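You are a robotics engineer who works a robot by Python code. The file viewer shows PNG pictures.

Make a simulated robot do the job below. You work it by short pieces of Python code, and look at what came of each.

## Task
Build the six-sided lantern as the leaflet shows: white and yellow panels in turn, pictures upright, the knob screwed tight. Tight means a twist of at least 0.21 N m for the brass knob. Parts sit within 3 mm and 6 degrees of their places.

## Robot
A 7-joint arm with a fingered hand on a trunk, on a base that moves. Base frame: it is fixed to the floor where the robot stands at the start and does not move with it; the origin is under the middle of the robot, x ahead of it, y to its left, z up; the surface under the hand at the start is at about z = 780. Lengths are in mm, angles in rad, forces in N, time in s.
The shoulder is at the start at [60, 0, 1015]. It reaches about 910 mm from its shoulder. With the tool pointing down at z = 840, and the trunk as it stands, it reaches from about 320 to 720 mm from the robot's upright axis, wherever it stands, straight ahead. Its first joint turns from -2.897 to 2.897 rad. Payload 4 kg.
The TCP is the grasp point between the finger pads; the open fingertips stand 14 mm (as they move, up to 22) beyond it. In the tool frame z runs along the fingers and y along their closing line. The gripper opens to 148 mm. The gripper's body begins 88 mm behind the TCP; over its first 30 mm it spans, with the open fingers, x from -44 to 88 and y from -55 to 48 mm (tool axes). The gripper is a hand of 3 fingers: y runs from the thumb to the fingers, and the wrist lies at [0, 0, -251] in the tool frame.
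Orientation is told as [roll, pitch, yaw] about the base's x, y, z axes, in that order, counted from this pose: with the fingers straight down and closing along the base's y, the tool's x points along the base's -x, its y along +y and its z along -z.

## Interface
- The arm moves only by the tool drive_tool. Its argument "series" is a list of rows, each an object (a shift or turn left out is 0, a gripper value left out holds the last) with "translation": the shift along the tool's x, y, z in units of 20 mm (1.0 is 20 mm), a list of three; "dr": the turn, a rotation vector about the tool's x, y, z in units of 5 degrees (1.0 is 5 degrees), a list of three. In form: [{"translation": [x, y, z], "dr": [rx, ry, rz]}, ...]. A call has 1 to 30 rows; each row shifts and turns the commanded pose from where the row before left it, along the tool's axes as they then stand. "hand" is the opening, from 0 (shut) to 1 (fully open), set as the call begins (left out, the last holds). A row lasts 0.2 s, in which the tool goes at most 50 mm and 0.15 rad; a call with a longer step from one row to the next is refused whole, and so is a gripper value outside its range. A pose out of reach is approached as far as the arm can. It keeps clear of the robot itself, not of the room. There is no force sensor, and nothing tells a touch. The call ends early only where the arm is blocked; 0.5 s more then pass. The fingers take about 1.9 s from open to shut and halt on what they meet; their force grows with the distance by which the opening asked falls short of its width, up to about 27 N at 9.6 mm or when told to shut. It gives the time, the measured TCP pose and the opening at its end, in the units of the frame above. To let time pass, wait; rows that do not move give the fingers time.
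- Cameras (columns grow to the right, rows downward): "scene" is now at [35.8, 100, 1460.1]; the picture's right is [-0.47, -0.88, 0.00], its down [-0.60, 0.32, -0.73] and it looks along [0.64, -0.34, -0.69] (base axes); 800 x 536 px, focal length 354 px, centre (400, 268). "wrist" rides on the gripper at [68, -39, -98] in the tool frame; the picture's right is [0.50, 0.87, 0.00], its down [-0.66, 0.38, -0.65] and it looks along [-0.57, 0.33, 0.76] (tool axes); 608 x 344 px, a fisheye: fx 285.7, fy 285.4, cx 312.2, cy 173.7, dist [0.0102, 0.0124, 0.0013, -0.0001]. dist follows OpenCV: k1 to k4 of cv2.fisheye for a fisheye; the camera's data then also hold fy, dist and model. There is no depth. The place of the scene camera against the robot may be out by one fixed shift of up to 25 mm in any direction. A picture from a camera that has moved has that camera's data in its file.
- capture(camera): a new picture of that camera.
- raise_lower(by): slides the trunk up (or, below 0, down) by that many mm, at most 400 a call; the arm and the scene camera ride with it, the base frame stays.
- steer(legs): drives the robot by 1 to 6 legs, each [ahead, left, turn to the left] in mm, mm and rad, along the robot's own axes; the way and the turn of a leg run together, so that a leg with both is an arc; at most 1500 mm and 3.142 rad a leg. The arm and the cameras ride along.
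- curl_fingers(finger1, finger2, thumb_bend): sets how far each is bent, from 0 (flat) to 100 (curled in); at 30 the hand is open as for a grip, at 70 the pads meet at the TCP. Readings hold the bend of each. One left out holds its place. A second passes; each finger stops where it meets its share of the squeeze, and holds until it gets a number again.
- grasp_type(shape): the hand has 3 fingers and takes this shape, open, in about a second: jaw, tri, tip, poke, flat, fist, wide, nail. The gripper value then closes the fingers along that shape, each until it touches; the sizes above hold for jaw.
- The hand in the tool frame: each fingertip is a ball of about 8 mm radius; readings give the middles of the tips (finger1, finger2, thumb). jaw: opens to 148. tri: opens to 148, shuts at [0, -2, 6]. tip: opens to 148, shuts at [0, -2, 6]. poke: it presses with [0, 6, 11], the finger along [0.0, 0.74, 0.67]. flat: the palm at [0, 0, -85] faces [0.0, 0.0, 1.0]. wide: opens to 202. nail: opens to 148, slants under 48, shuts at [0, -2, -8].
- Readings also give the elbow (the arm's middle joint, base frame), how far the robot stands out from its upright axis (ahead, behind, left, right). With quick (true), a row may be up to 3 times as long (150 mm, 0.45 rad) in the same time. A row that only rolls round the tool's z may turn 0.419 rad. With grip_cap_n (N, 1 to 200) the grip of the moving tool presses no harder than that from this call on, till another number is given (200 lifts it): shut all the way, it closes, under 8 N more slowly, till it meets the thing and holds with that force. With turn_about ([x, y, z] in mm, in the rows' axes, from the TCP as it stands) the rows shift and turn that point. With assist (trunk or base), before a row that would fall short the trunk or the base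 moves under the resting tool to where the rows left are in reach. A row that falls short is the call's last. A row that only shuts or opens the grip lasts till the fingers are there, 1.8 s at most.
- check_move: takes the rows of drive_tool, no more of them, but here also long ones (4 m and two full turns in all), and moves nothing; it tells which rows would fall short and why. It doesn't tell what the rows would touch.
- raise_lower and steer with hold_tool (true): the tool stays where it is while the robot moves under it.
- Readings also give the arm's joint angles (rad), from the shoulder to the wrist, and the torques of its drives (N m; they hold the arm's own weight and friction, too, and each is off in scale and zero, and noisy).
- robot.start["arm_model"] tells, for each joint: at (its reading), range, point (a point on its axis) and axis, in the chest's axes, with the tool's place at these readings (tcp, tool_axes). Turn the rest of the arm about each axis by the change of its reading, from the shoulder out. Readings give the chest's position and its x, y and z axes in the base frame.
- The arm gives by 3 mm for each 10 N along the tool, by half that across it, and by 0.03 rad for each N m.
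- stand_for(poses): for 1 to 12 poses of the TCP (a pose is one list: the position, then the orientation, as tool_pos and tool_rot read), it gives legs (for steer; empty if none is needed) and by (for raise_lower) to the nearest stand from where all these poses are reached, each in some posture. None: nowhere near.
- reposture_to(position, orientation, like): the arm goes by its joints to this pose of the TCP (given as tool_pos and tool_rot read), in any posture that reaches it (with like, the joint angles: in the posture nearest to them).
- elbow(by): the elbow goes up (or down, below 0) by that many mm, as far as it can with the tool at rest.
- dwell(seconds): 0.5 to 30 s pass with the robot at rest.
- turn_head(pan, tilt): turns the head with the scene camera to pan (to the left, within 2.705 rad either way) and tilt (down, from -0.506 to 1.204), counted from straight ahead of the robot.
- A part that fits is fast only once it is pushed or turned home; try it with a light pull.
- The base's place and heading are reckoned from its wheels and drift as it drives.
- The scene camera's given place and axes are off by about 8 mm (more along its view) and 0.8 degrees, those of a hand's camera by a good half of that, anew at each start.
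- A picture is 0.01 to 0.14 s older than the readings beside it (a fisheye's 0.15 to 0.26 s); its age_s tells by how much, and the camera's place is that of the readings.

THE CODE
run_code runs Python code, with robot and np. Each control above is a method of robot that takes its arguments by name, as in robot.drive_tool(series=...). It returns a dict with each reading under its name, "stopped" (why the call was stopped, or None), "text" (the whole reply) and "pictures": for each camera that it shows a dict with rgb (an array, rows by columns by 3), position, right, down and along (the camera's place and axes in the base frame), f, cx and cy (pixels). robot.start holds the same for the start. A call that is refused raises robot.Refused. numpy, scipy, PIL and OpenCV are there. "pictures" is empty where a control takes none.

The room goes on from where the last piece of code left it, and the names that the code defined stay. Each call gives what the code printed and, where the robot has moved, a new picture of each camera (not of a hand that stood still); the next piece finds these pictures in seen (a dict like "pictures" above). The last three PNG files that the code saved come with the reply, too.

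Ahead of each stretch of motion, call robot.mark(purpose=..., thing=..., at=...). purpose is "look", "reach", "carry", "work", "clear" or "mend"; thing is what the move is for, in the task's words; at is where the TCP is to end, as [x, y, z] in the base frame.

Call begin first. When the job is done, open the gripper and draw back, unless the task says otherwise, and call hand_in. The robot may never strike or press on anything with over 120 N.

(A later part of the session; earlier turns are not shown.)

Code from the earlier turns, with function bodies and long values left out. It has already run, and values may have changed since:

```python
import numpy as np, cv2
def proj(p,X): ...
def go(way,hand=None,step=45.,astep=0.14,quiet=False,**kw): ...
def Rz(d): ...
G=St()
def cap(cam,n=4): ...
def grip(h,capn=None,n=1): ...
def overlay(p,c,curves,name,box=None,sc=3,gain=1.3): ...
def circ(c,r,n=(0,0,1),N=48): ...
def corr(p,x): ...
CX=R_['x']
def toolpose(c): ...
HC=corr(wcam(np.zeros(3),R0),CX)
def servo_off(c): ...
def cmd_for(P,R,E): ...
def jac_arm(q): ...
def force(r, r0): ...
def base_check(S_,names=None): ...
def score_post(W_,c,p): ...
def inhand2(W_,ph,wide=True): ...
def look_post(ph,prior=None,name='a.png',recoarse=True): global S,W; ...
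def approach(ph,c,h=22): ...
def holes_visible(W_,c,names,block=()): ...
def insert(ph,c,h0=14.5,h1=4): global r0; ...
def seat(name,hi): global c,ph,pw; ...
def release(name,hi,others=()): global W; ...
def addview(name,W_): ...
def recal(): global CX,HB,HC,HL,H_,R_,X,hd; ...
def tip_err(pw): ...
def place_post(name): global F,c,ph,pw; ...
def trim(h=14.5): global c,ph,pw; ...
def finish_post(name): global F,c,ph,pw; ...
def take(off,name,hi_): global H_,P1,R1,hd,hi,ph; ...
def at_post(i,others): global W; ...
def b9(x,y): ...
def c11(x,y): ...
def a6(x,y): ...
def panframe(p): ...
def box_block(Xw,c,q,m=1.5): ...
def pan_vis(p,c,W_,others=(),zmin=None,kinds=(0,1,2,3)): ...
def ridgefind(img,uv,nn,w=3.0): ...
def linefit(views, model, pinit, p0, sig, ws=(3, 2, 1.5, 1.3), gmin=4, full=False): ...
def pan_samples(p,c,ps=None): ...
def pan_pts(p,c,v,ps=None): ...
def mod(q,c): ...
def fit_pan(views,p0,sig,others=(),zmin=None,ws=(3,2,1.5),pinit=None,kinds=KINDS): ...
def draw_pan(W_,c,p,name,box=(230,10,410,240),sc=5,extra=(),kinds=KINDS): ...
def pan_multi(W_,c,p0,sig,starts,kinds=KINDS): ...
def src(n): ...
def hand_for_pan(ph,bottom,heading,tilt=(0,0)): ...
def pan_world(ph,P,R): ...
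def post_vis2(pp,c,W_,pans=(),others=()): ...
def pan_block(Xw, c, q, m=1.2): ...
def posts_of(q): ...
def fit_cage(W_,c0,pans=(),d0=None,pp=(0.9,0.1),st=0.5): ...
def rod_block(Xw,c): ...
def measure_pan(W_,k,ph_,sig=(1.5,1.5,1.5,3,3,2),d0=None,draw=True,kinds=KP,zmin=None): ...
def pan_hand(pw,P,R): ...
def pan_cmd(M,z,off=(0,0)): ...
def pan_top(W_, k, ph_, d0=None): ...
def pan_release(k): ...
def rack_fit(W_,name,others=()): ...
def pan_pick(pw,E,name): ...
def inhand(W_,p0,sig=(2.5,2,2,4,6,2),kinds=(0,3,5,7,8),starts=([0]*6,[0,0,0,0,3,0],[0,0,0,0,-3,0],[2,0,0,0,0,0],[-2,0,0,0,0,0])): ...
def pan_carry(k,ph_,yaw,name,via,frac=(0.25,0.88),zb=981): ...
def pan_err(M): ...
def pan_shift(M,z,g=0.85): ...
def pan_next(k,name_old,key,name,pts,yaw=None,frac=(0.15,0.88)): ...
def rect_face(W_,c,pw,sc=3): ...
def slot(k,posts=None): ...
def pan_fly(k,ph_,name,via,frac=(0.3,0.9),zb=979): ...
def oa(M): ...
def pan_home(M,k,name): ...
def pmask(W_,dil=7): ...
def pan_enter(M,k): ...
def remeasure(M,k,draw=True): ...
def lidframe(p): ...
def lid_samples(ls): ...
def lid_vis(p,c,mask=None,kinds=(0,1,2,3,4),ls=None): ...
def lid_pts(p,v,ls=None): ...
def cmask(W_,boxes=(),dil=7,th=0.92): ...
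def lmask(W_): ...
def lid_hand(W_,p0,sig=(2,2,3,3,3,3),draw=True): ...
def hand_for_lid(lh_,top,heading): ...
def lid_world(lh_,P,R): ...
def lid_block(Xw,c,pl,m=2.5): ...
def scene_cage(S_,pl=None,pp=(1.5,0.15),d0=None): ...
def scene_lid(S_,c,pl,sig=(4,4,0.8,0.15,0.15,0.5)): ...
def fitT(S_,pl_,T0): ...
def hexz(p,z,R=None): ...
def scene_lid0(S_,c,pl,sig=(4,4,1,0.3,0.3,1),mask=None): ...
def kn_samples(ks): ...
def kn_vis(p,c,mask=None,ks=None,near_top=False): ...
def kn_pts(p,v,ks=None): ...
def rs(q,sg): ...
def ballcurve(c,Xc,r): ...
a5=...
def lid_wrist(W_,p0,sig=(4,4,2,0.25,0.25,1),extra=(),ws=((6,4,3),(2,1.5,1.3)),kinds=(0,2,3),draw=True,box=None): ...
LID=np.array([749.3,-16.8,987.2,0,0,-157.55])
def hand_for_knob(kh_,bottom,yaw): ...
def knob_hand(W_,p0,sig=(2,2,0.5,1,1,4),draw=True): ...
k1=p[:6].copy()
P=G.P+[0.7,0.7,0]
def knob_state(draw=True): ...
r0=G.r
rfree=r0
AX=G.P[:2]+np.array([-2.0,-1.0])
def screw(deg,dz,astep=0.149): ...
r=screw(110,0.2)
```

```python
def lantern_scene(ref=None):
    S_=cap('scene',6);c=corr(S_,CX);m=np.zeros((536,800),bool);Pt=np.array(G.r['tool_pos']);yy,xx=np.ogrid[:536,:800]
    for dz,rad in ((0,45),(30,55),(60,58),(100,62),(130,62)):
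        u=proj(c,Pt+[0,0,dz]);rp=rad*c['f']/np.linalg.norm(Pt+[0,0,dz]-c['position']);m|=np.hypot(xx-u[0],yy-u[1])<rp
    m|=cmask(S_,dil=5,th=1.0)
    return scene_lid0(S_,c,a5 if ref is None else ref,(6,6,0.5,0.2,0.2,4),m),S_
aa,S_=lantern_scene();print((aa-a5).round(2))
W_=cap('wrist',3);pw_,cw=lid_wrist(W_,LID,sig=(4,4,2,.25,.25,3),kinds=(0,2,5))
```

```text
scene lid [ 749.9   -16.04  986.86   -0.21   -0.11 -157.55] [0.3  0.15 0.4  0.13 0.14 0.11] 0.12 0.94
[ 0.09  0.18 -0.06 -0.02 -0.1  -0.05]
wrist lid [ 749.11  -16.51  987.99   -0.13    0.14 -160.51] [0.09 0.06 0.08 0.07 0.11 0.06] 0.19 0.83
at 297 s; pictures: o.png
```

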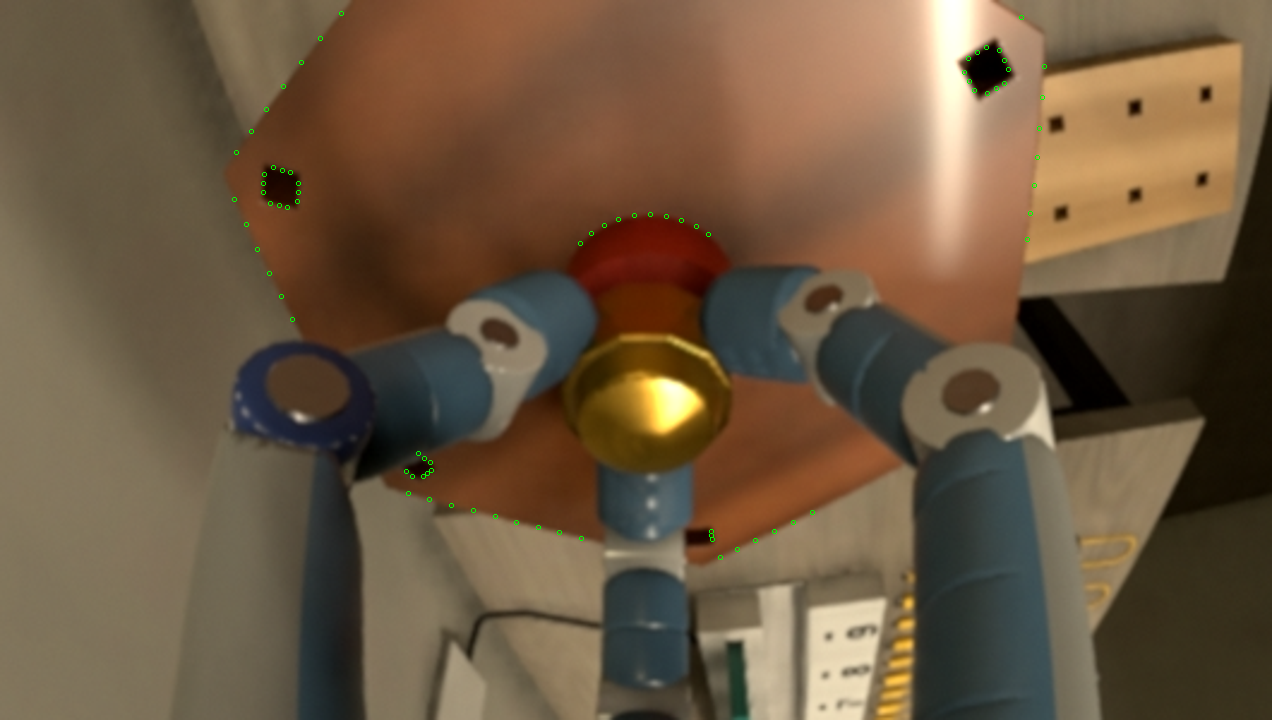

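```python
r=screw(110,-0.2)
if abs(r['joint torques'][6])<0.12: r=screw(108,-0.4)
print([l for l in G.r['text'].split('\n') if 'allow' in l],G.r['joint angles'])
def knob_state(draw=True):
    W_=cap('wrist',5)
    best=None
    for dh in (0,-3,3):
        c=corr(W_,CX);m=cmask(W_,[(105,138,205,344),(195,105,420,185),(385,105,505,344),(268,112,348,200),(286,190,332,344)],th=0.97);p0=LID+[0,0,0,0,0,dh];p=p0.copy()
        for w in ((4,3,2),(1.5,1.3)):
            c['v']=lid_vis(p,c,m,(0,2,5));p,sd,e,n=linefit([(W_['rgb'],c)],lambda q,c:lid_pts(q,c['v']),p,p0,(4,4,2,.25,.25,3),w)
        if best is None or n>best[2]: best=(p,c,n)
    pw_,cw,n0=best
    c=dict(HC);m=np.zeros((344,608),bool);m[100:148,200:289]=1;m[100:155,331:420]=1;p0=np.array(k1,float);p=p0.copy()
    for w in ((3,2),(1.4,1.2)):
        c['v']=kn_vis(p,c,m,None,False);p,sd,e,n=linefit([(W_['rgb'],c)],lambda q,c:kn_pts(q,c['v']),p,p0,[0.4,0.4,2,0.7,0.7,5],w)
    Pt,Rt=toolpose(cw);kw=lid_world(p,Pt,Rt);print('lid',pw_.round(2),n0,'knob in hand',p.round(2),e,n,'| off lid axis',(kw[:2]-pw_[:2]).round(2),'gap to hub %.2f'%(kw[2]-pw_[2]-18.05),'| TCP over lid %.2f'%(Pt[2]-pw_[2]),'TCP off',(Pt[:2]-pw_[:2]).round(2))
    if draw: overlay(W_,c,[[a] for a in kn_pts(p,kn_vis(p,c,None,None,True))[0]],'k.png',(255,80,365,205),6,1.7)
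    return p,pw_,W_,cw
k2,pw_,W2,cw=knob_state()
```

```text
yaw -70.2 pos [747.2, -17.2, 1028.3] cmd [ 747.3  -16.2 1026.3] j7 0.723 tau7 0.02 F [-7.4 -4.1  9. ] w 26.3 None
yaw -178.2 pos [750.5, -14.9, 1028.1] cmd [ 750.6  -14.8 1025.9] j7 2.384 tau7 0.01 F [-11.8  -4.3   8.3] w 25.0 None
["joints allow a turn about the tool's z of: [1.571, -5.934]"] [-0.368, 0.564, 0.391, 1.621, -0.239, 1.009, 2.384]
lid [ 748.63  -17.65  987.99    0.15    0.03 -157.98] 0.82 knob in hand [  1.28   2.62 -19.31  -0.18   1.18  13.  ] 0.33 0.55 | off lid axis [-0.51 -0.2 ] gap to hub 2.54 | TCP over lid 39.89 TCP off [0.8  2.46]
at 303 s; pictures: scene, wrist, k.png
```

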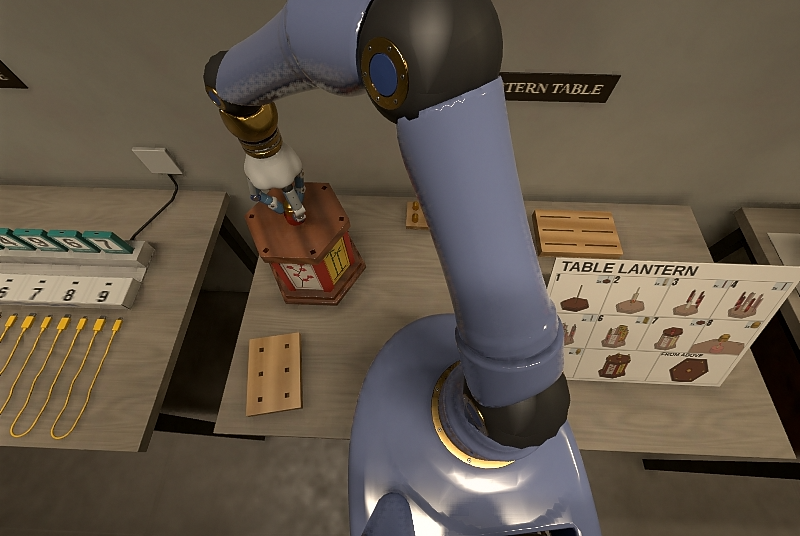

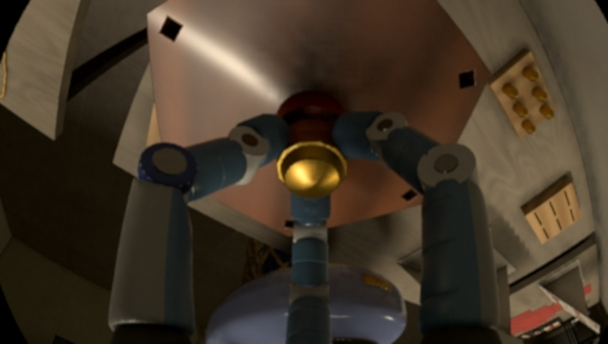

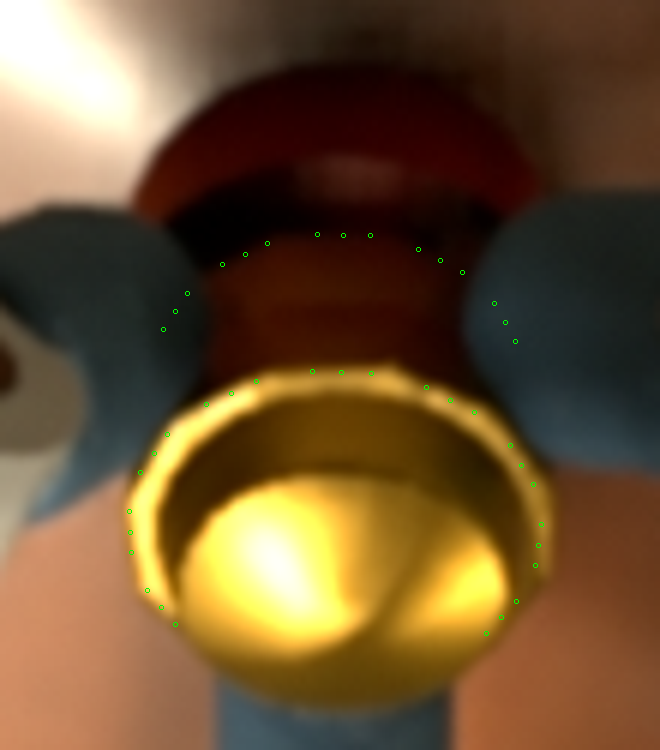

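```python
r=screw(60,-0.25)
print([l for l in G.r['text'].split('\n') if 'allow' in l],G.r['joint angles'])
k2,pw_,W2,cw=knob_state()
```

```text
yaw 122.0 pos [751.6, -16.2, 1028.4] cmd [ 751.7  -16.8 1025.6] j7 3.018 tau7 0.05 F [-14.1   0.9   2.6] w 24.9 None
["joints allow a turn about the tool's z of: [0.524, -6.283]"] [-0.993, 0.572, -0.475, 1.63, 0.298, 1.007, 3.018]
lid [ 748.79  -17.19  988.19    0.12   -0.39 -157.86] 0.84 knob in hand [  1.31   2.35 -19.94   0.66   1.41  17.22] 0.34 0.55 | off lid axis [-0.22  0.84] gap to hub 1.83 | TCP over lid 39.83 TCP off [2.39 0.88]
at 305 s; pictures: scene, wrist, k.png
```

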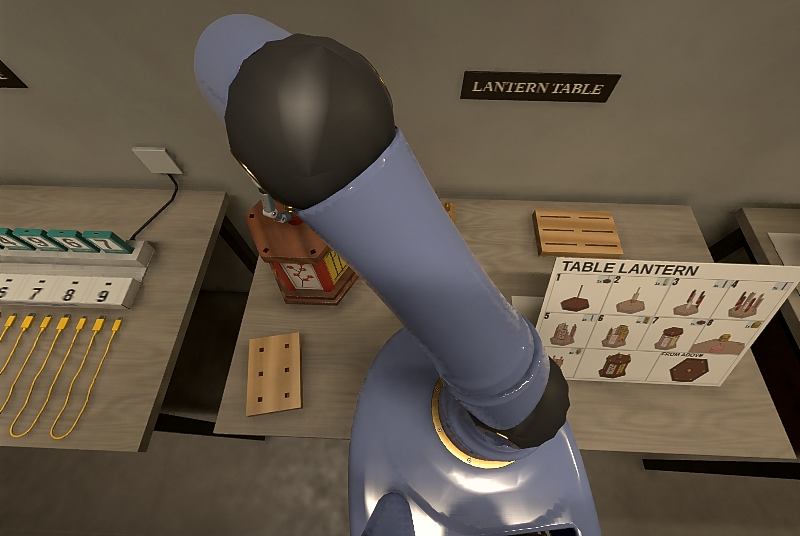

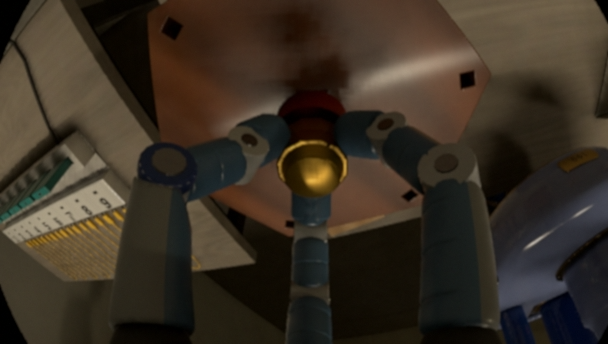

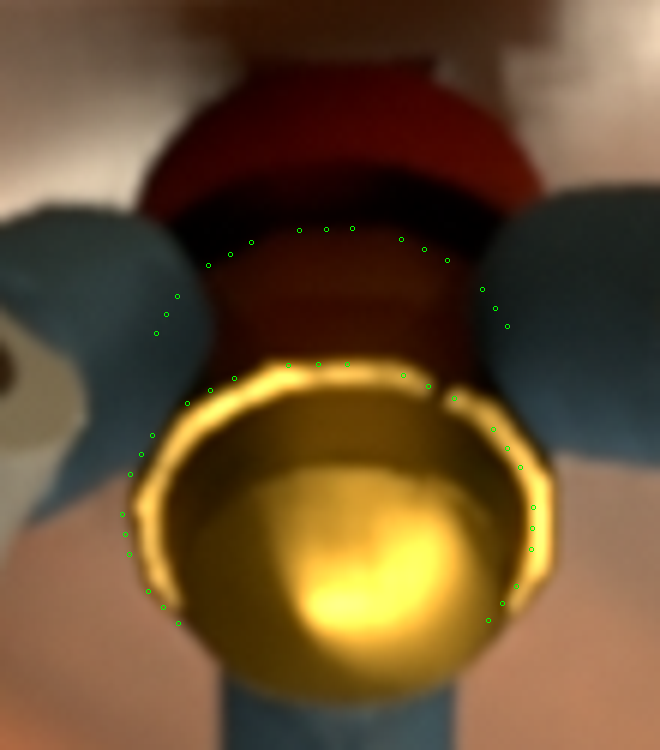

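```python
def rewind(deg,shift,h=0.34):
    P=G.P+np.array(shift,float);R=G.R.copy();n=int(np.ceil(np.radians(deg)/0.36))
    way=[((G.P+P)/2,R),(P,R)]+[(P,Rz(deg*i/n)@R) for i in range(1,n+1)];way.append(way[-1])
    r=go(way,hand=h,astep=0.41);return r
r=rewind(330,[-2.0,-0.6,1.8]);rfree=r
W_=cap('wrist',5);pw_,cw=lid_wrist(W_,LID,sig=(4,4,2,.25,.25,3),kinds=(0,2,5),draw=False);Pt,Rt=toolpose(cw);print('TCP off',(Pt-pw_[:3]).round(2))
def knob_free(W_,cw,pw_,h0,draw=True):
    # knob on the rod: only its height and its heading are unknown
    best=None
    for g0 in (0.5,2.5):
        p0=np.array([pw_[0],pw_[1],pw_[2]+18.05+g0,pw_[3],pw_[4],h0]);p=p0.copy();m=cmask(W_,th=0.97,dil=5)
        for w in ((3,2),(1.4,1.2)):
            cw['v']=kn_vis(p,cw,m,None,True);p,sd,e,n=linefit([(W_['rgb'],cw)],lambda q,c:kn_pts(q,c['v']),p,p0,[0.25,0.25,3,0.2,0.2,8],w)
        if best is None or n>best[3]: best=(p,sd,e,n)
    p=best[0];print('knob',p.round(2),best[1].round(2),best[2:],'gap %.2f'%(p[2]-pw_[2]-18.05))
    O,F=lidframe(pw_)
    if draw: overlay(W_,cw,[[a] for a in kn_pts(p,kn_vis(p,cw,None,None,True))[0]]+[(circ(O+F[:,2]*18.05,20),(0,255,255))],'k.png',(255,80,365,205),6,1.9)
    return p
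kf=knob_free(W_,cw,pw_,92+14)
```

```text
t 309.5 pos [749.5, -15.9, 1029.1] rot [ 0.1  0.2 92.1] w 50.0 stop None
  q [-0.147, 0.635, 0.719, 1.627, -0.468, 1.061, -2.162] tau [-0.38, -14.15, 2.82, -5.06, 0.11, -0.08, 0.04] elbow [577.9, -259.5, 1410.9]
  tips [[29.5, 16.2, 5.9], [-28.2, 16.5, 6.1], [-0.3, -34.1, 6.2]] bend [56.0, 56.0, 56.0] base [300.4, -319.3, 0.01] chest [303.9, -318.8, 1155.3]
  err [-0.21  1.5   1.65] [-0.18  0.11  0.07]
wrist lid [ 748.63  -16.    987.67    0.02    0.22 -154.63] [0.09 0.07 0.09 0.08 0.11 0.08] 0.24 0.79
TCP off [ 0.71  0.02 41.93]
knob [ 748.68  -16.72 1009.5     0.19    0.23  111.96] [0.11 0.15 0.29 0.17 0.18 1.44] (0.32, 0.62) gap 3.77
at 310 s; pictures: scene, wrist, k.png
```

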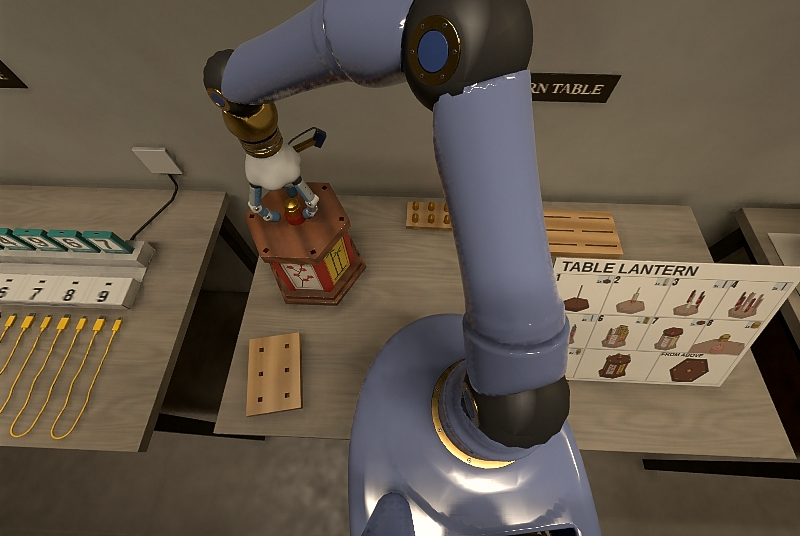

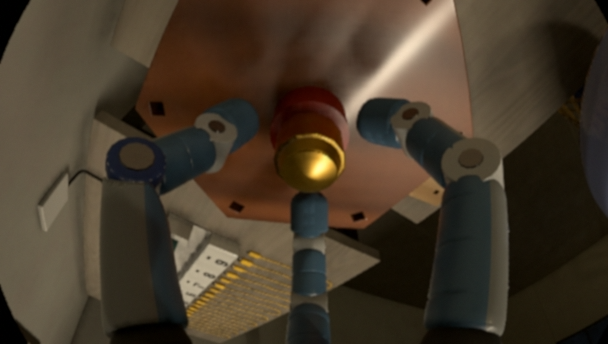

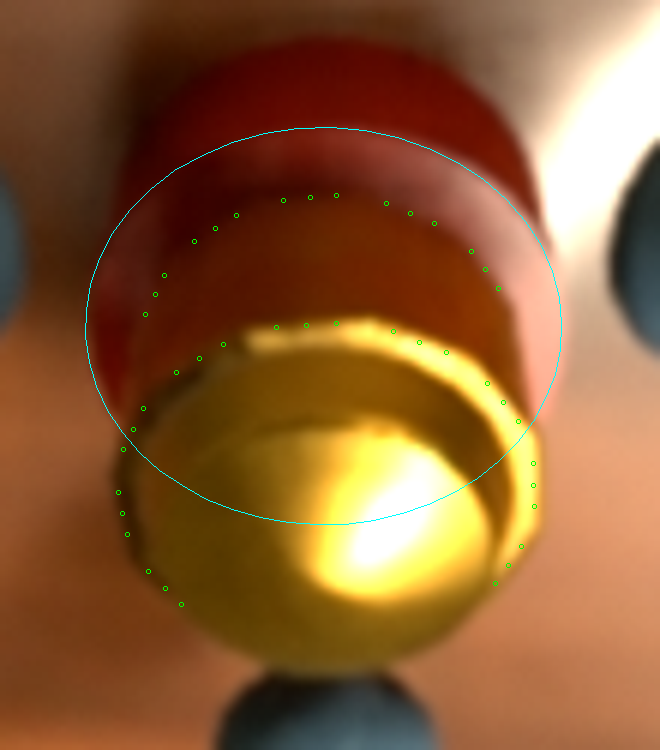

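```python
WREF=(W_,cw,pw_)
r=go([(G.P+[-0.4,0,-1.5],G.R)],hand=0.0,grip_cap_n=15,quiet=True)
r=grip(0.0,15);rfree=r
AX=G.P[:2].copy()
def roll(deg,astep=0.3):
    n=int(np.ceil(abs(np.radians(deg))/astep));P=G.P.copy();R=G.R.copy()
    r=go([(P,Rz(-deg*i/n)@R) for i in range(1,n+1)],astep=0.41,quiet=True)
    print('t',r['time_s'],'yaw %.1f'%np.degrees(r['tool_rot'][2]),'pos',r['tool_pos'],'cmd',G.P.round(1),'j7',r['joint angles'][6],'tau7',r['joint torques'][6],'w',r['gripper_width'],r['stopped'])
    return r
r=screw(16,-2.0)
for i in range(3):
    r=roll(94.67)
    if abs(r['joint torques'][6])>0.12: break
k2,pw_,W2,cw=knob_state()
```

```text
t 310.9 pos [748.8, -17.6, 1028.3] rot [ 0.1  0.2 91.6] w 26.4 stop None
  q [-0.147, 0.635, 0.716, 1.632, -0.466, 1.056, -2.157] tau [-0.71, -13.87, 3.22, -5.46, -0.01, -0.19, -0.01] elbow [577.9, -259.5, 1410.9]
  tips [[16.9, 9.6, 6.4], [-19.1, 9.5, 6.0], [0.3, -20.1, 5.1]] bend [63.0, 63.0, 63.0] base [300.4, -319.3, 0.01] chest [303.8, -318.8, 1155.2]
yaw 75.9 pos [749.0, -18.0, 1026.1] cmd [ 749.3  -17.4 1023.9] j7 -1.913 tau7 0.02 F [1.8 0.6 2.4] w 26.9 None
t 313.6 yaw -18.9 pos [748.7, -18.5, 1025.8] cmd [ 749.3  -17.4 1023.9] j7 -0.442 tau7 -0.01 w 26.9 None
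t 315.2 yaw -113.6 pos [749.1, -17.2, 1025.4] cmd [ 749.3  -17.4 1023.9] j7 1.04 tau7 0.0 w 26.7 None
t 316.8 yaw 151.5 pos [751.4, -15.1, 1025.7] cmd [ 749.3  -17.4 1023.9] j7 2.522 tau7 -0.02 w 26.8 None
lid [ 749.08  -16.3   987.97    0.15   -0.18 -163.09] 0.77 knob in hand [  1.12   2.11 -20.32   0.42   1.26  19.14] 0.08 0.57 | off lid axis [-1.32 -0.63] gap to hub -0.43 | TCP over lid 37.93 TCP off [0.7  0.63]
at 317 s; pictures: scene, wrist, k.png
```

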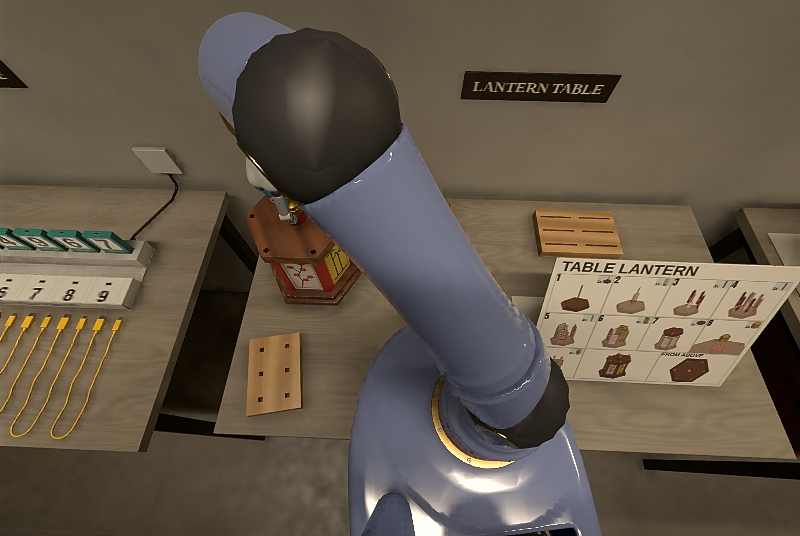

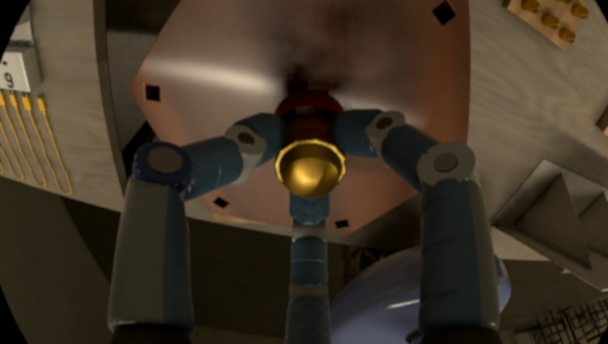

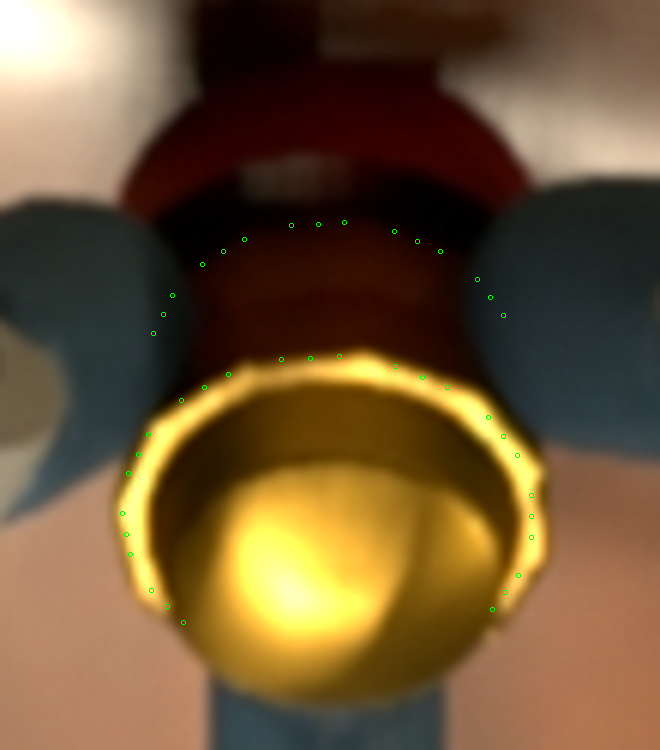

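```python
r=rewind(300,[0,0,0.3]);rfree=r
W_=cap('wrist',5);pw_,cw=lid_wrist(W_,LID+[0,0,0,0,0,2.5],sig=(4,4,2,.25,.25,3),kinds=(0,2,5),draw=False);Pt,Rt=toolpose(cw);print('TCP off',(Pt-pw_[:3]).round(2))
kf=knob_free(W_,cw,pw_,92+22)
```

```text
t 321.6 pos [751.2, -15.1, 1025.8] rot [-0.1  0.4 91.8] w 49.5 stop None
  q [-0.154, 0.634, 0.709, 1.635, -0.468, 1.049, -2.159] tau [-0.39, -14.21, 2.85, -5.01, 0.11, -0.08, 0.04] elbow [577.2, -255.9, 1407.7]
  tips [[28.7, 15.8, 5.3], [-27.3, 16.5, 6.2], [0.4, -33.0, 6.3]] bend [56.0, 57.0, 56.0] base [300.4, -319.3, 0.01] chest [303.7, -318.9, 1155.4]
  err [1.89 2.3  1.55] [-0.4  -0.13 -0.2 ]
wrist lid [ 750.43  -15.64  987.66   -0.04    0.16 -154.7 ] [0.11 0.07 0.09 0.08 0.12 0.09] 0.23 0.78
TCP off [-0.09  0.23 38.37]
knob [ 750.44  -16.27 1008.29    0.06    0.19  115.18] [0.12 0.16 0.31 0.18 0.18 1.54] (0.3, 0.51) gap 2.58
at 322 s; pictures: scene, wrist, k.png
```

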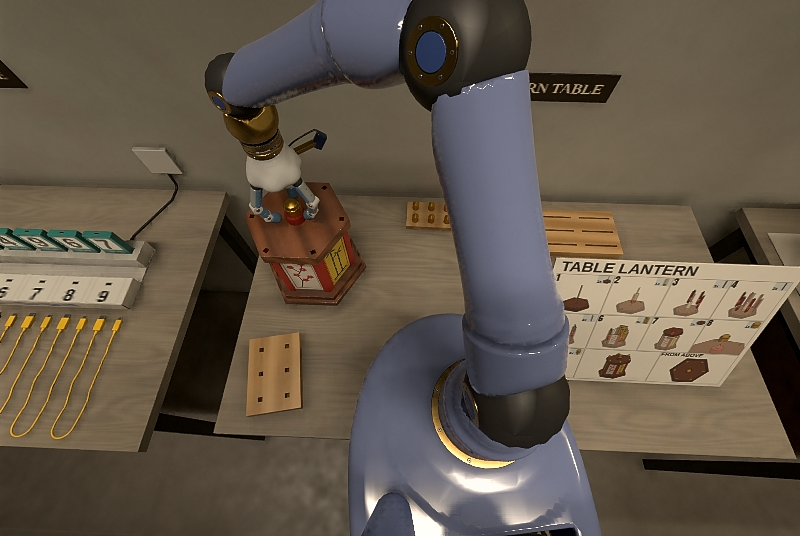

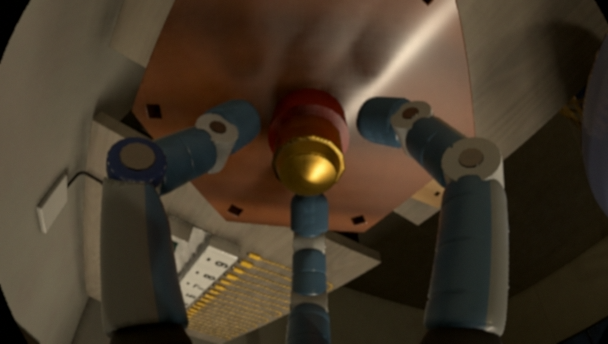

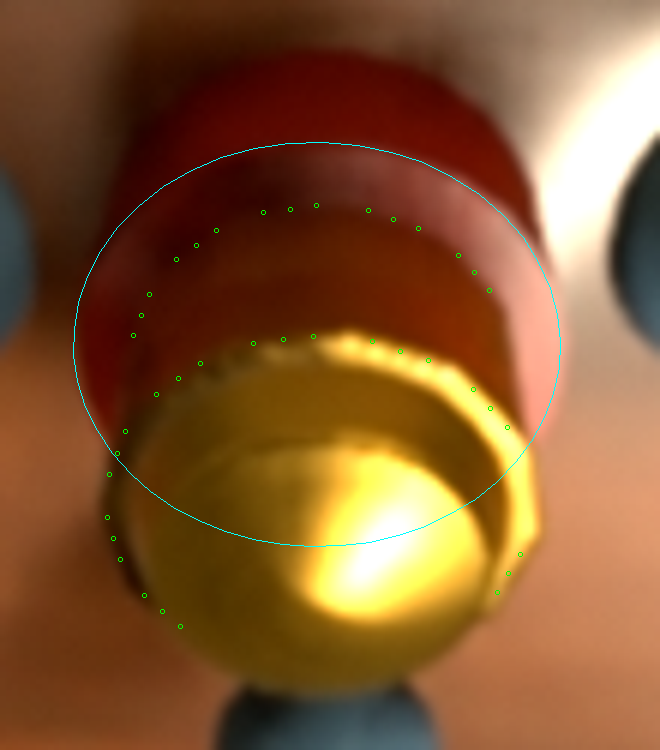

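```python
r=grip(0.0,15);rfree=r
AX=G.P[:2].copy()
r=screw(8,-1.0)
for i in range(5):
    r=roll(58.4)
    if abs(r['joint torques'][6])>0.1: break
k2,pw_,W2,cw=knob_state()
```

```text
t 323.1 pos [751.0, -15.2, 1025.3] rot [-0.1  0.2 91.6] w 26.7 stop None
  q [-0.155, 0.634, 0.707, 1.637, -0.466, 1.047, -2.154] tau [-0.31, -14.03, 3.39, -5.76, 0.07, -0.19, -0.01] elbow [577.2, -255.9, 1407.7]
  tips [[17.9, 11.0, 6.2], [-17.0, 9.6, 5.6], [0.8, -22.5, 6.5]] bend [63.0, 64.0, 62.0] base [300.4, -319.3, 0.01] chest [303.7, -318.8, 1155.3]
yaw 83.8 pos [749.7, -15.6, 1024.7] cmd [ 749.3  -17.4 1023.2] j7 -2.033 tau7 -0.03 F [-0.5 -0.2  1.6] w 26.7 None
t 325.0 yaw 25.2 pos [750.0, -15.8, 1024.2] cmd [ 749.3  -17.4 1023.2] j7 -1.133 tau7 -0.02 w 27.2 None
t 326.2 yaw -32.9 pos [750.8, -17.0, 1024.6] cmd [ 749.3  -17.4 1023.2] j7 -0.227 tau7 -0.01 w 27.2 None
t 327.3 yaw -91.7 pos [750.4, -17.3, 1024.6] cmd [ 749.3  -17.4 1023.2] j7 0.696 tau7 0.04 w 27.0 None
t 328.5 yaw -149.9 pos [749.8, -17.1, 1025.1] cmd [ 749.3  -17.4 1023.2] j7 1.607 tau7 0.04 w 27.0 None
t 329.8 yaw 151.7 pos [749.2, -15.7, 1023.4] cmd [ 749.3  -17.4 1023.2] j7 2.522 tau7 0.04 w 26.8 None
lid [ 748.46  -16.43  988.08   -0.14   -0.06 -158.81] 0.81 knob in hand [  1.09   1.98 -21.07   0.43   1.3   15.93] 0.42 0.35 | off lid axis [-1.91 -1.42] gap to hub -2.65 | TCP over lid 36.46 TCP off [ 0.04 -0.11]
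at 330 s; pictures: scene, wrist, k.png
```

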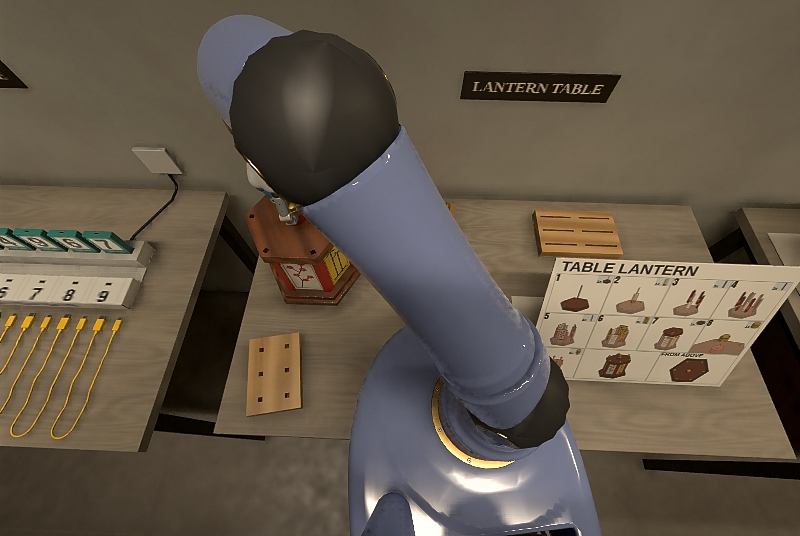

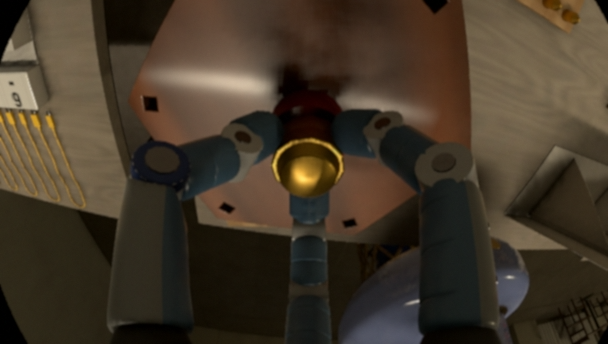

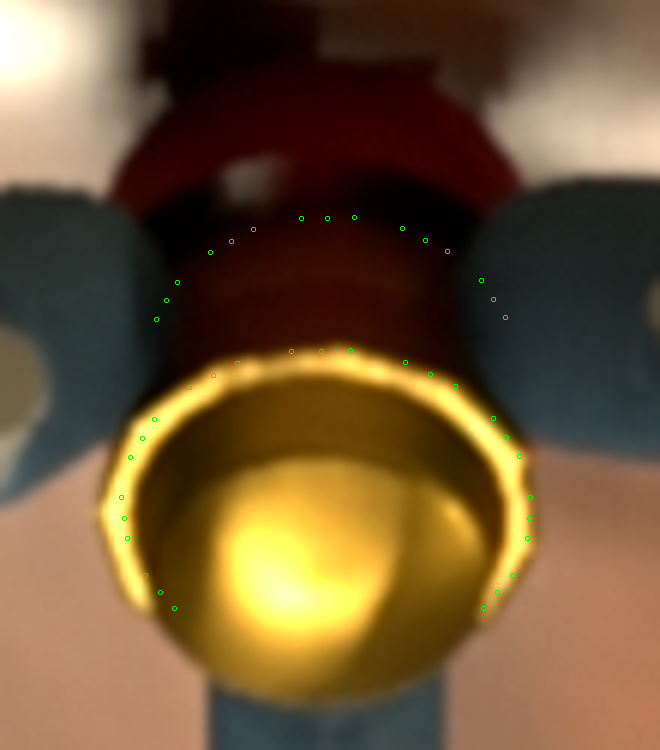

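```python
r=rewind(306,[0,0,0.0]);rfree=r
W_=cap('wrist',5);pw_,cw=lid_wrist(W_,LID+[0,0,0,0,0,2.5],sig=(4,4,2,.25,.25,3),kinds=(0,2,5),draw=False);Pt,Rt=toolpose(cw);print('TCP off',(Pt-pw_[:3]).round(2))
kf=knob_free(W_,cw,pw_,98+18)
```

```text
t 334.7 pos [750.1, -14.7, 1023.5] rot [-0.2  0.2 98.4] w 50.1 stop None
  q [-0.141, 0.644, 0.728, 1.637, -0.483, 1.049, -2.258] tau [0.29, -14.22, 3.3, -5.41, 0.09, 0.08, 0.0] elbow [579.5, -258.1, 1407.4]
  tips [[28.6, 16.0, 5.5], [-28.3, 16.7, 6.4], [0.3, -33.2, 5.8]] bend [56.0, 57.0, 56.0] base [300.4, -319.3, 0.01] chest [303.7, -318.7, 1155.6]
  err [0.79 2.7  0.25] [-0.2  -0.2   0.39]
wrist lid [ 748.88  -15.99  986.65   -0.     -0.01 -156.76] [0.07 0.08 0.09 0.09 0.09 0.06] 0.31 0.75
TCP off [ 0.26  0.6  37.3 ]
knob [ 748.93  -16.59 1006.44    0.08   -0.15  117.62] [0.12 0.14 0.28 0.18 0.18 1.47] (0.36, 0.55) gap 1.73
at 335 s; pictures: scene, wrist, k.png
```

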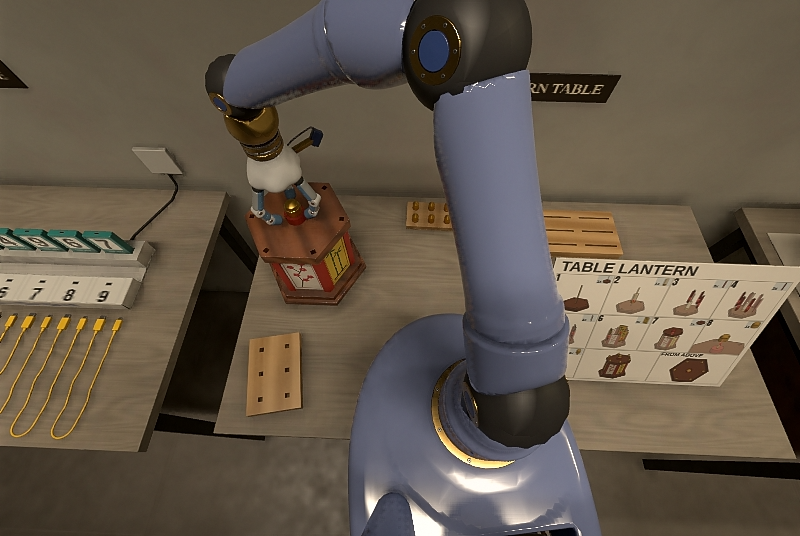

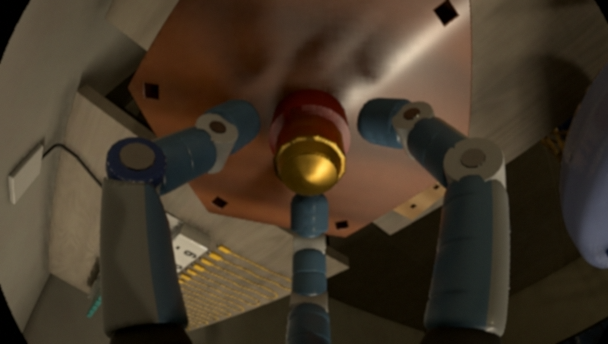

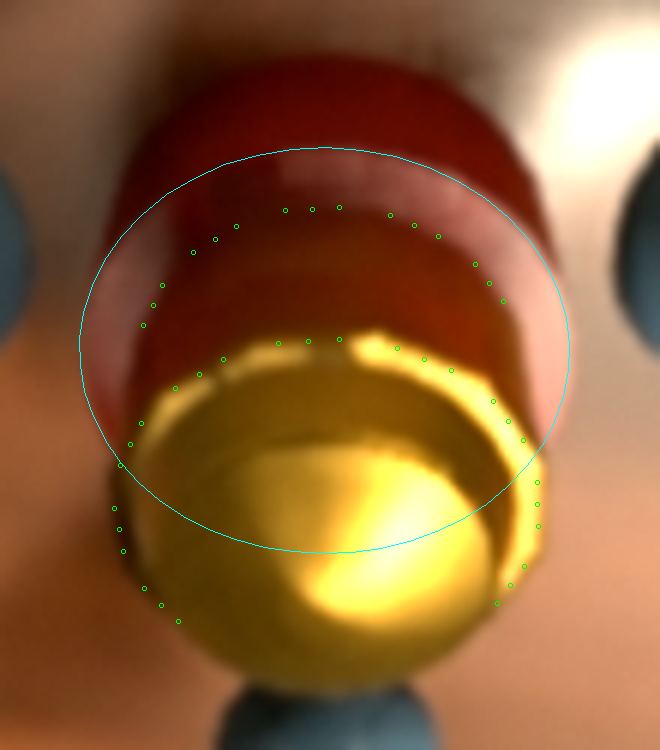

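```python
r=grip(0.0,15);rfree=r
for i in range(6):
    r=roll(45)
    if abs(r['joint torques'][6])>0.1: break
k2,pw_,W2,cw=knob_state()
```

```text
t 336.2 pos [750.5, -14.8, 1023.5] rot [-0.1  0.2 98. ] w 26.6 stop None
  q [-0.141, 0.644, 0.728, 1.637, -0.482, 1.049, -2.255] tau [-0.44, -13.69, 3.1, -5.19, 0.02, 0.06, 0.01] elbow [579.5, -258.1, 1407.4]
  tips [[20.3, 12.2, 5.5], [-16.9, 10.0, 5.5], [0.3, -19.8, 6.3]] bend [62.0, 64.0, 63.0] base [300.4, -319.3, 0.01] chest [303.9, -318.7, 1155.5]
t 337.3 yaw 52.7 pos [750.9, -15.6, 1024.4] cmd [ 749.3  -17.4 1023.2] j7 -1.56 tau7 0.05 w 26.5 None
t 338.4 yaw 7.7 pos [749.9, -16.4, 1023.4] cmd [ 749.3  -17.4 1023.2] j7 -0.859 tau7 0.05 w 26.5 None
t 339.3 yaw -37.2 pos [751.2, -17.7, 1022.9] cmd [ 749.3  -17.4 1023.2] j7 -0.159 tau7 0.04 w 26.0 None
t 340.4 yaw -82.2 pos [749.4, -19.0, 1023.1] cmd [ 749.3  -17.4 1023.2] j7 0.55 tau7 0.05 w 26.2 None
t 341.3 yaw -126.9 pos [749.3, -16.5, 1023.5] cmd [ 749.3  -17.4 1023.2] j7 1.248 tau7 0.01 w 25.9 None
t 342.4 yaw -172.6 pos [747.1, -16.3, 1022.8] cmd [ 749.3  -17.4 1023.2] j7 1.963 tau7 0.03 w 25.8 None
lid [ 748.02  -17.36  988.72    0.03   -0.13 -159.24] 0.82 knob in hand [  0.99   1.95 -21.6    0.68   1.27  20.13] 0.27 0.41 | off lid axis [-1.66 -1.77] gap to hub -4.10 | TCP over lid 35.53 TCP off [-0.87  0.41]
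at 342 s; pictures: scene, wrist, k.png
```

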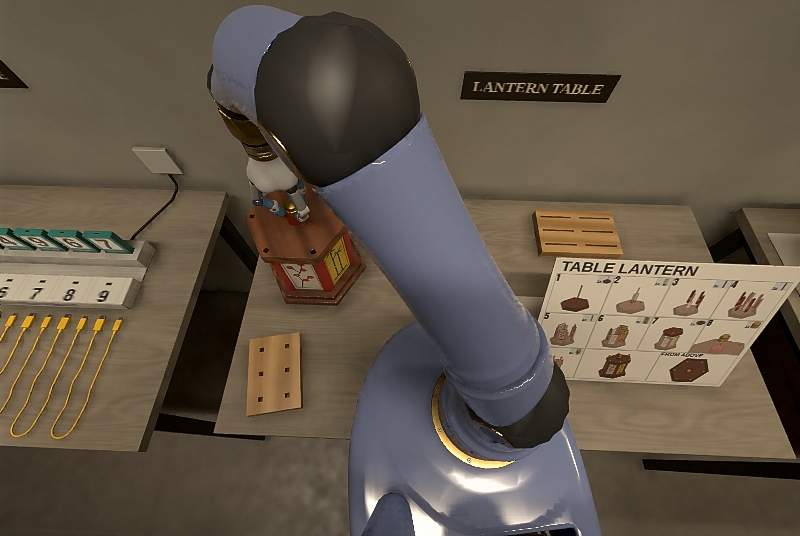

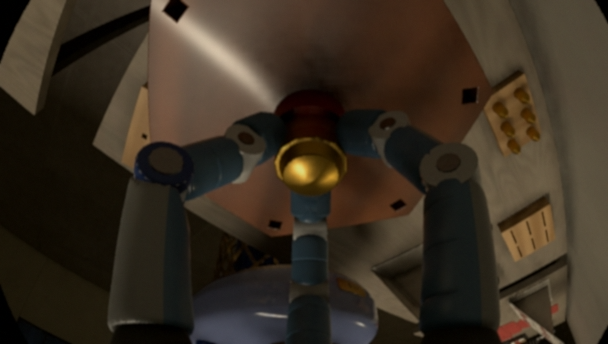

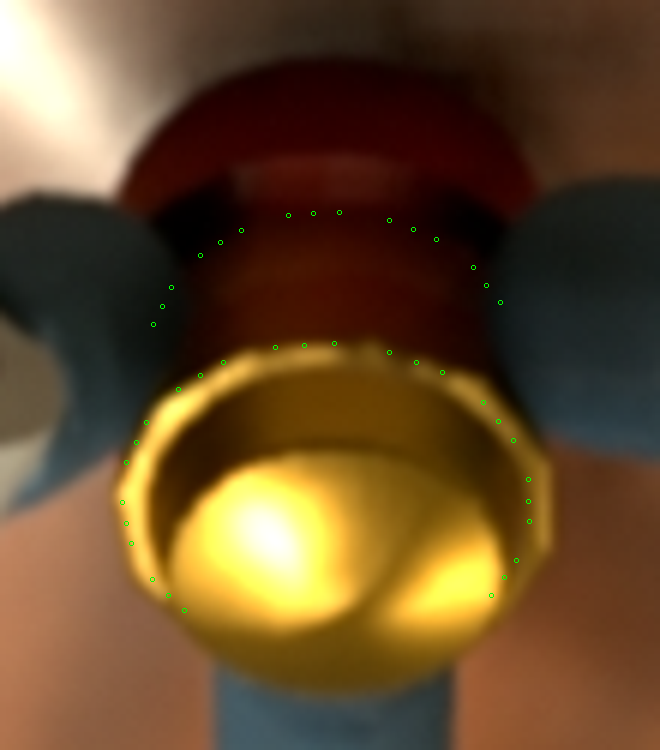

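```python
r=roll(36)
if abs(r['joint torques'][6])<0.1:
    r=rewind(275,[0,0,0.8]);rfree=r
    W_=cap('wrist',5);pw_,cw=lid_wrist(W_,LID+[0,0,0,0,0,2.],sig=(4,4,2,.25,.25,3),kinds=(0,2,5),draw=False);Pt,Rt=toolpose(cw);print('TCP off',(Pt-pw_[:3]).round(2))
    kf=knob_free(W_,cw,pw_,np.degrees(r['tool_rot'][2])+17)
```

```text
t 343.4 yaw 151.8 pos [748.7, -16.1, 1024.0] cmd [ 749.3  -17.4 1023.2] j7 2.517 tau7 0.0 w 25.9 None
t 348.1 pos [749.2, -14.7, 1025.2] rot [ 0.   0.2 67.2] w 49.1 stop None
  q [-0.225, 0.602, 0.599, 1.634, -0.386, 1.028, -1.787] tau [-0.37, -14.25, 2.21, -5.4, 0.11, -0.04, 0.02] elbow [569.2, -248.0, 1416.5]
  tips [[27.9, 16.7, 5.8], [-28.7, 17.3, 6.0], [-0.4, -33.4, 6.2]] bend [56.0, 56.0, 57.0] base [300.4, -319.3, 0.01] chest [304.8, -318.0, 1155.1]
  err [-0.11  2.7   1.15] [-0.21  0.09  0.16]
wrist lid [ 748.03  -15.24  988.02   -0.03   -0.02 -156.97] [0.09 0.06 0.09 0.07 0.12 0.05] 0.22 0.75
TCP off [ 0.61  0.39 37.75]
knob [ 748.19  -15.47 1005.64    0.12   -0.04   82.01] [0.08 0.19 0.33 0.18 0.18 1.55] (0.3, 0.5) gap -0.44
at 348 s; pictures: scene, wrist, k.png
```

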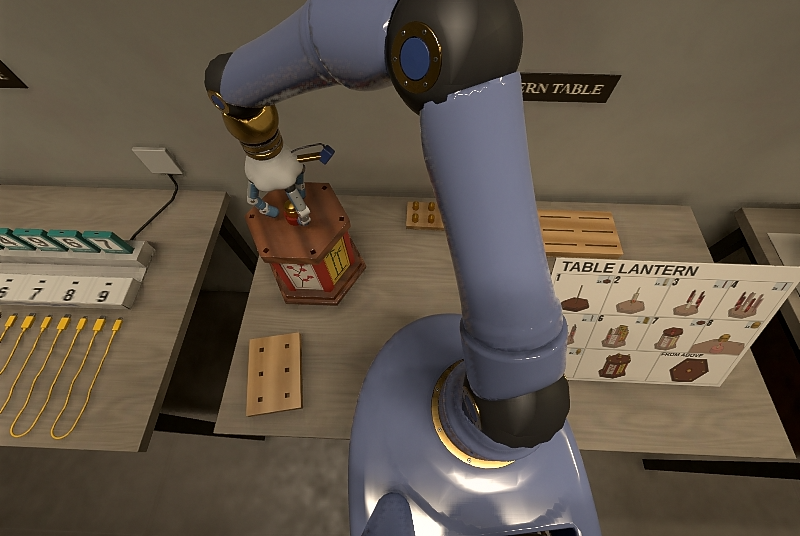

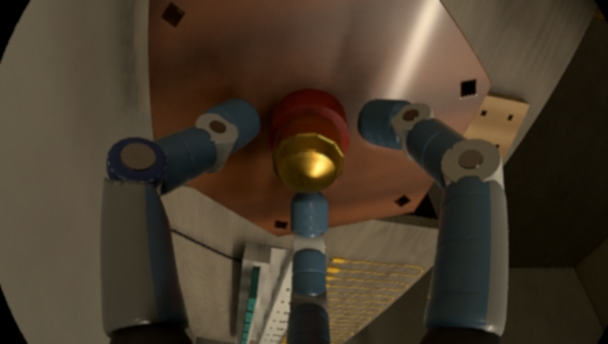

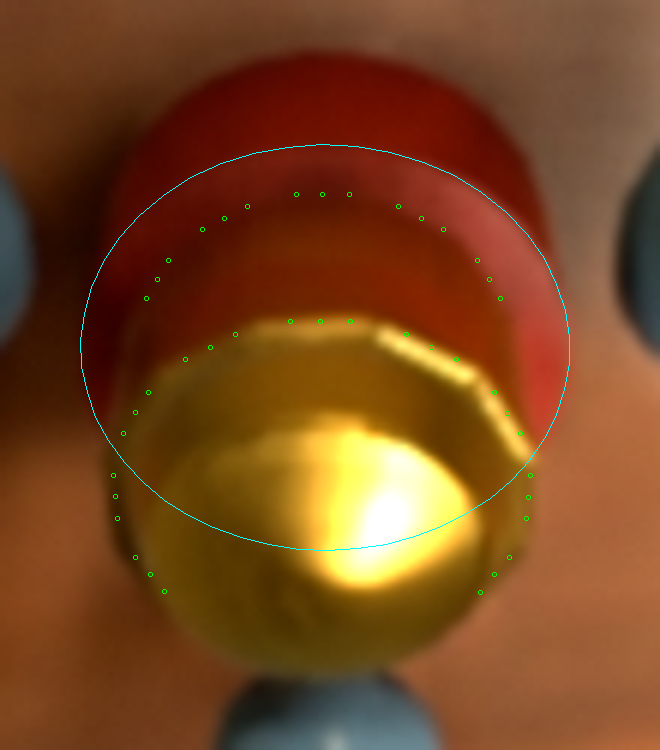

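```python
r=go([(G.P+[-0.3,0,-1.0],G.R)],hand=0.0,grip_cap_n=15,quiet=True)
r=grip(0.0,15);rfree=r
for i in range(9):
    r=roll(27)
    if abs(r['joint torques'][6])>0.1: break
k2,pw_,W2,cw=knob_state()
```

```text
t 349.5 pos [749.0, -16.3, 1024.6] rot [-0.1  0.2 66.9] w 26.9 stop None
  q [-0.227, 0.604, 0.597, 1.637, -0.386, 1.025, -1.782] tau [-0.34, -14.29, 2.72, -5.61, 0.01, -0.22, -0.01] elbow [569.9, -246.7, 1416.1]
  tips [[18.0, 11.3, 6.5], [-16.7, 10.0, 6.5], [-0.3, -22.9, 6.2]] bend [63.0, 64.0, 62.0] base [300.4, -319.3, 0.01] chest [304.9, -318.1, 1155.1]
t 350.4 yaw 39.6 pos [749.2, -16.5, 1024.6] cmd [ 749.   -17.4 1023. ] j7 -1.361 tau7 -0.02 w 26.6 None
t 351.3 yaw 12.7 pos [749.4, -16.3, 1024.5] cmd [ 749.   -17.4 1023. ] j7 -0.944 tau7 0.0 w 26.3 None
t 352.2 yaw -14.7 pos [749.4, -16.3, 1024.5] cmd [ 749.   -17.4 1023. ] j7 -0.518 tau7 0.04 w 26.2 None
t 352.9 yaw -41.3 pos [750.4, -16.9, 1025.4] cmd [ 749.   -17.4 1023. ] j7 -0.101 tau7 0.05 w 26.1 None
t 353.8 yaw -68.2 pos [750.5, -17.2, 1025.3] cmd [ 749.   -17.4 1023. ] j7 0.319 tau7 0.06 w 25.9 None
t 354.6 yaw -95.3 pos [750.7, -17.1, 1025.0] cmd [ 749.   -17.4 1023. ] j7 0.744 tau7 0.04 w 25.4 None
t 355.4 yaw -122.2 pos [749.9, -16.3, 1023.8] cmd [ 749.   -17.4 1023. ] j7 1.164 tau7 0.01 w 25.4 None
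t 356.2 yaw -149.0 pos [749.8, -16.6, 1023.8] cmd [ 749.   -17.4 1023. ] j7 1.588 tau7 0.2 w 25.1 None
lid [ 749.09  -17.03  988.09    0.09   -0.09 -158.22] 0.83 knob in hand [  1.88   1.61 -19.33   0.28   1.52   6.21] 0.27 0.55 | off lid axis [-0.65 -2.6 ] gap to hub -1.56 | TCP over lid 35.82 TCP off [ 0.09 -0.25]
at 356 s; pictures: scene, wrist, k.png
```

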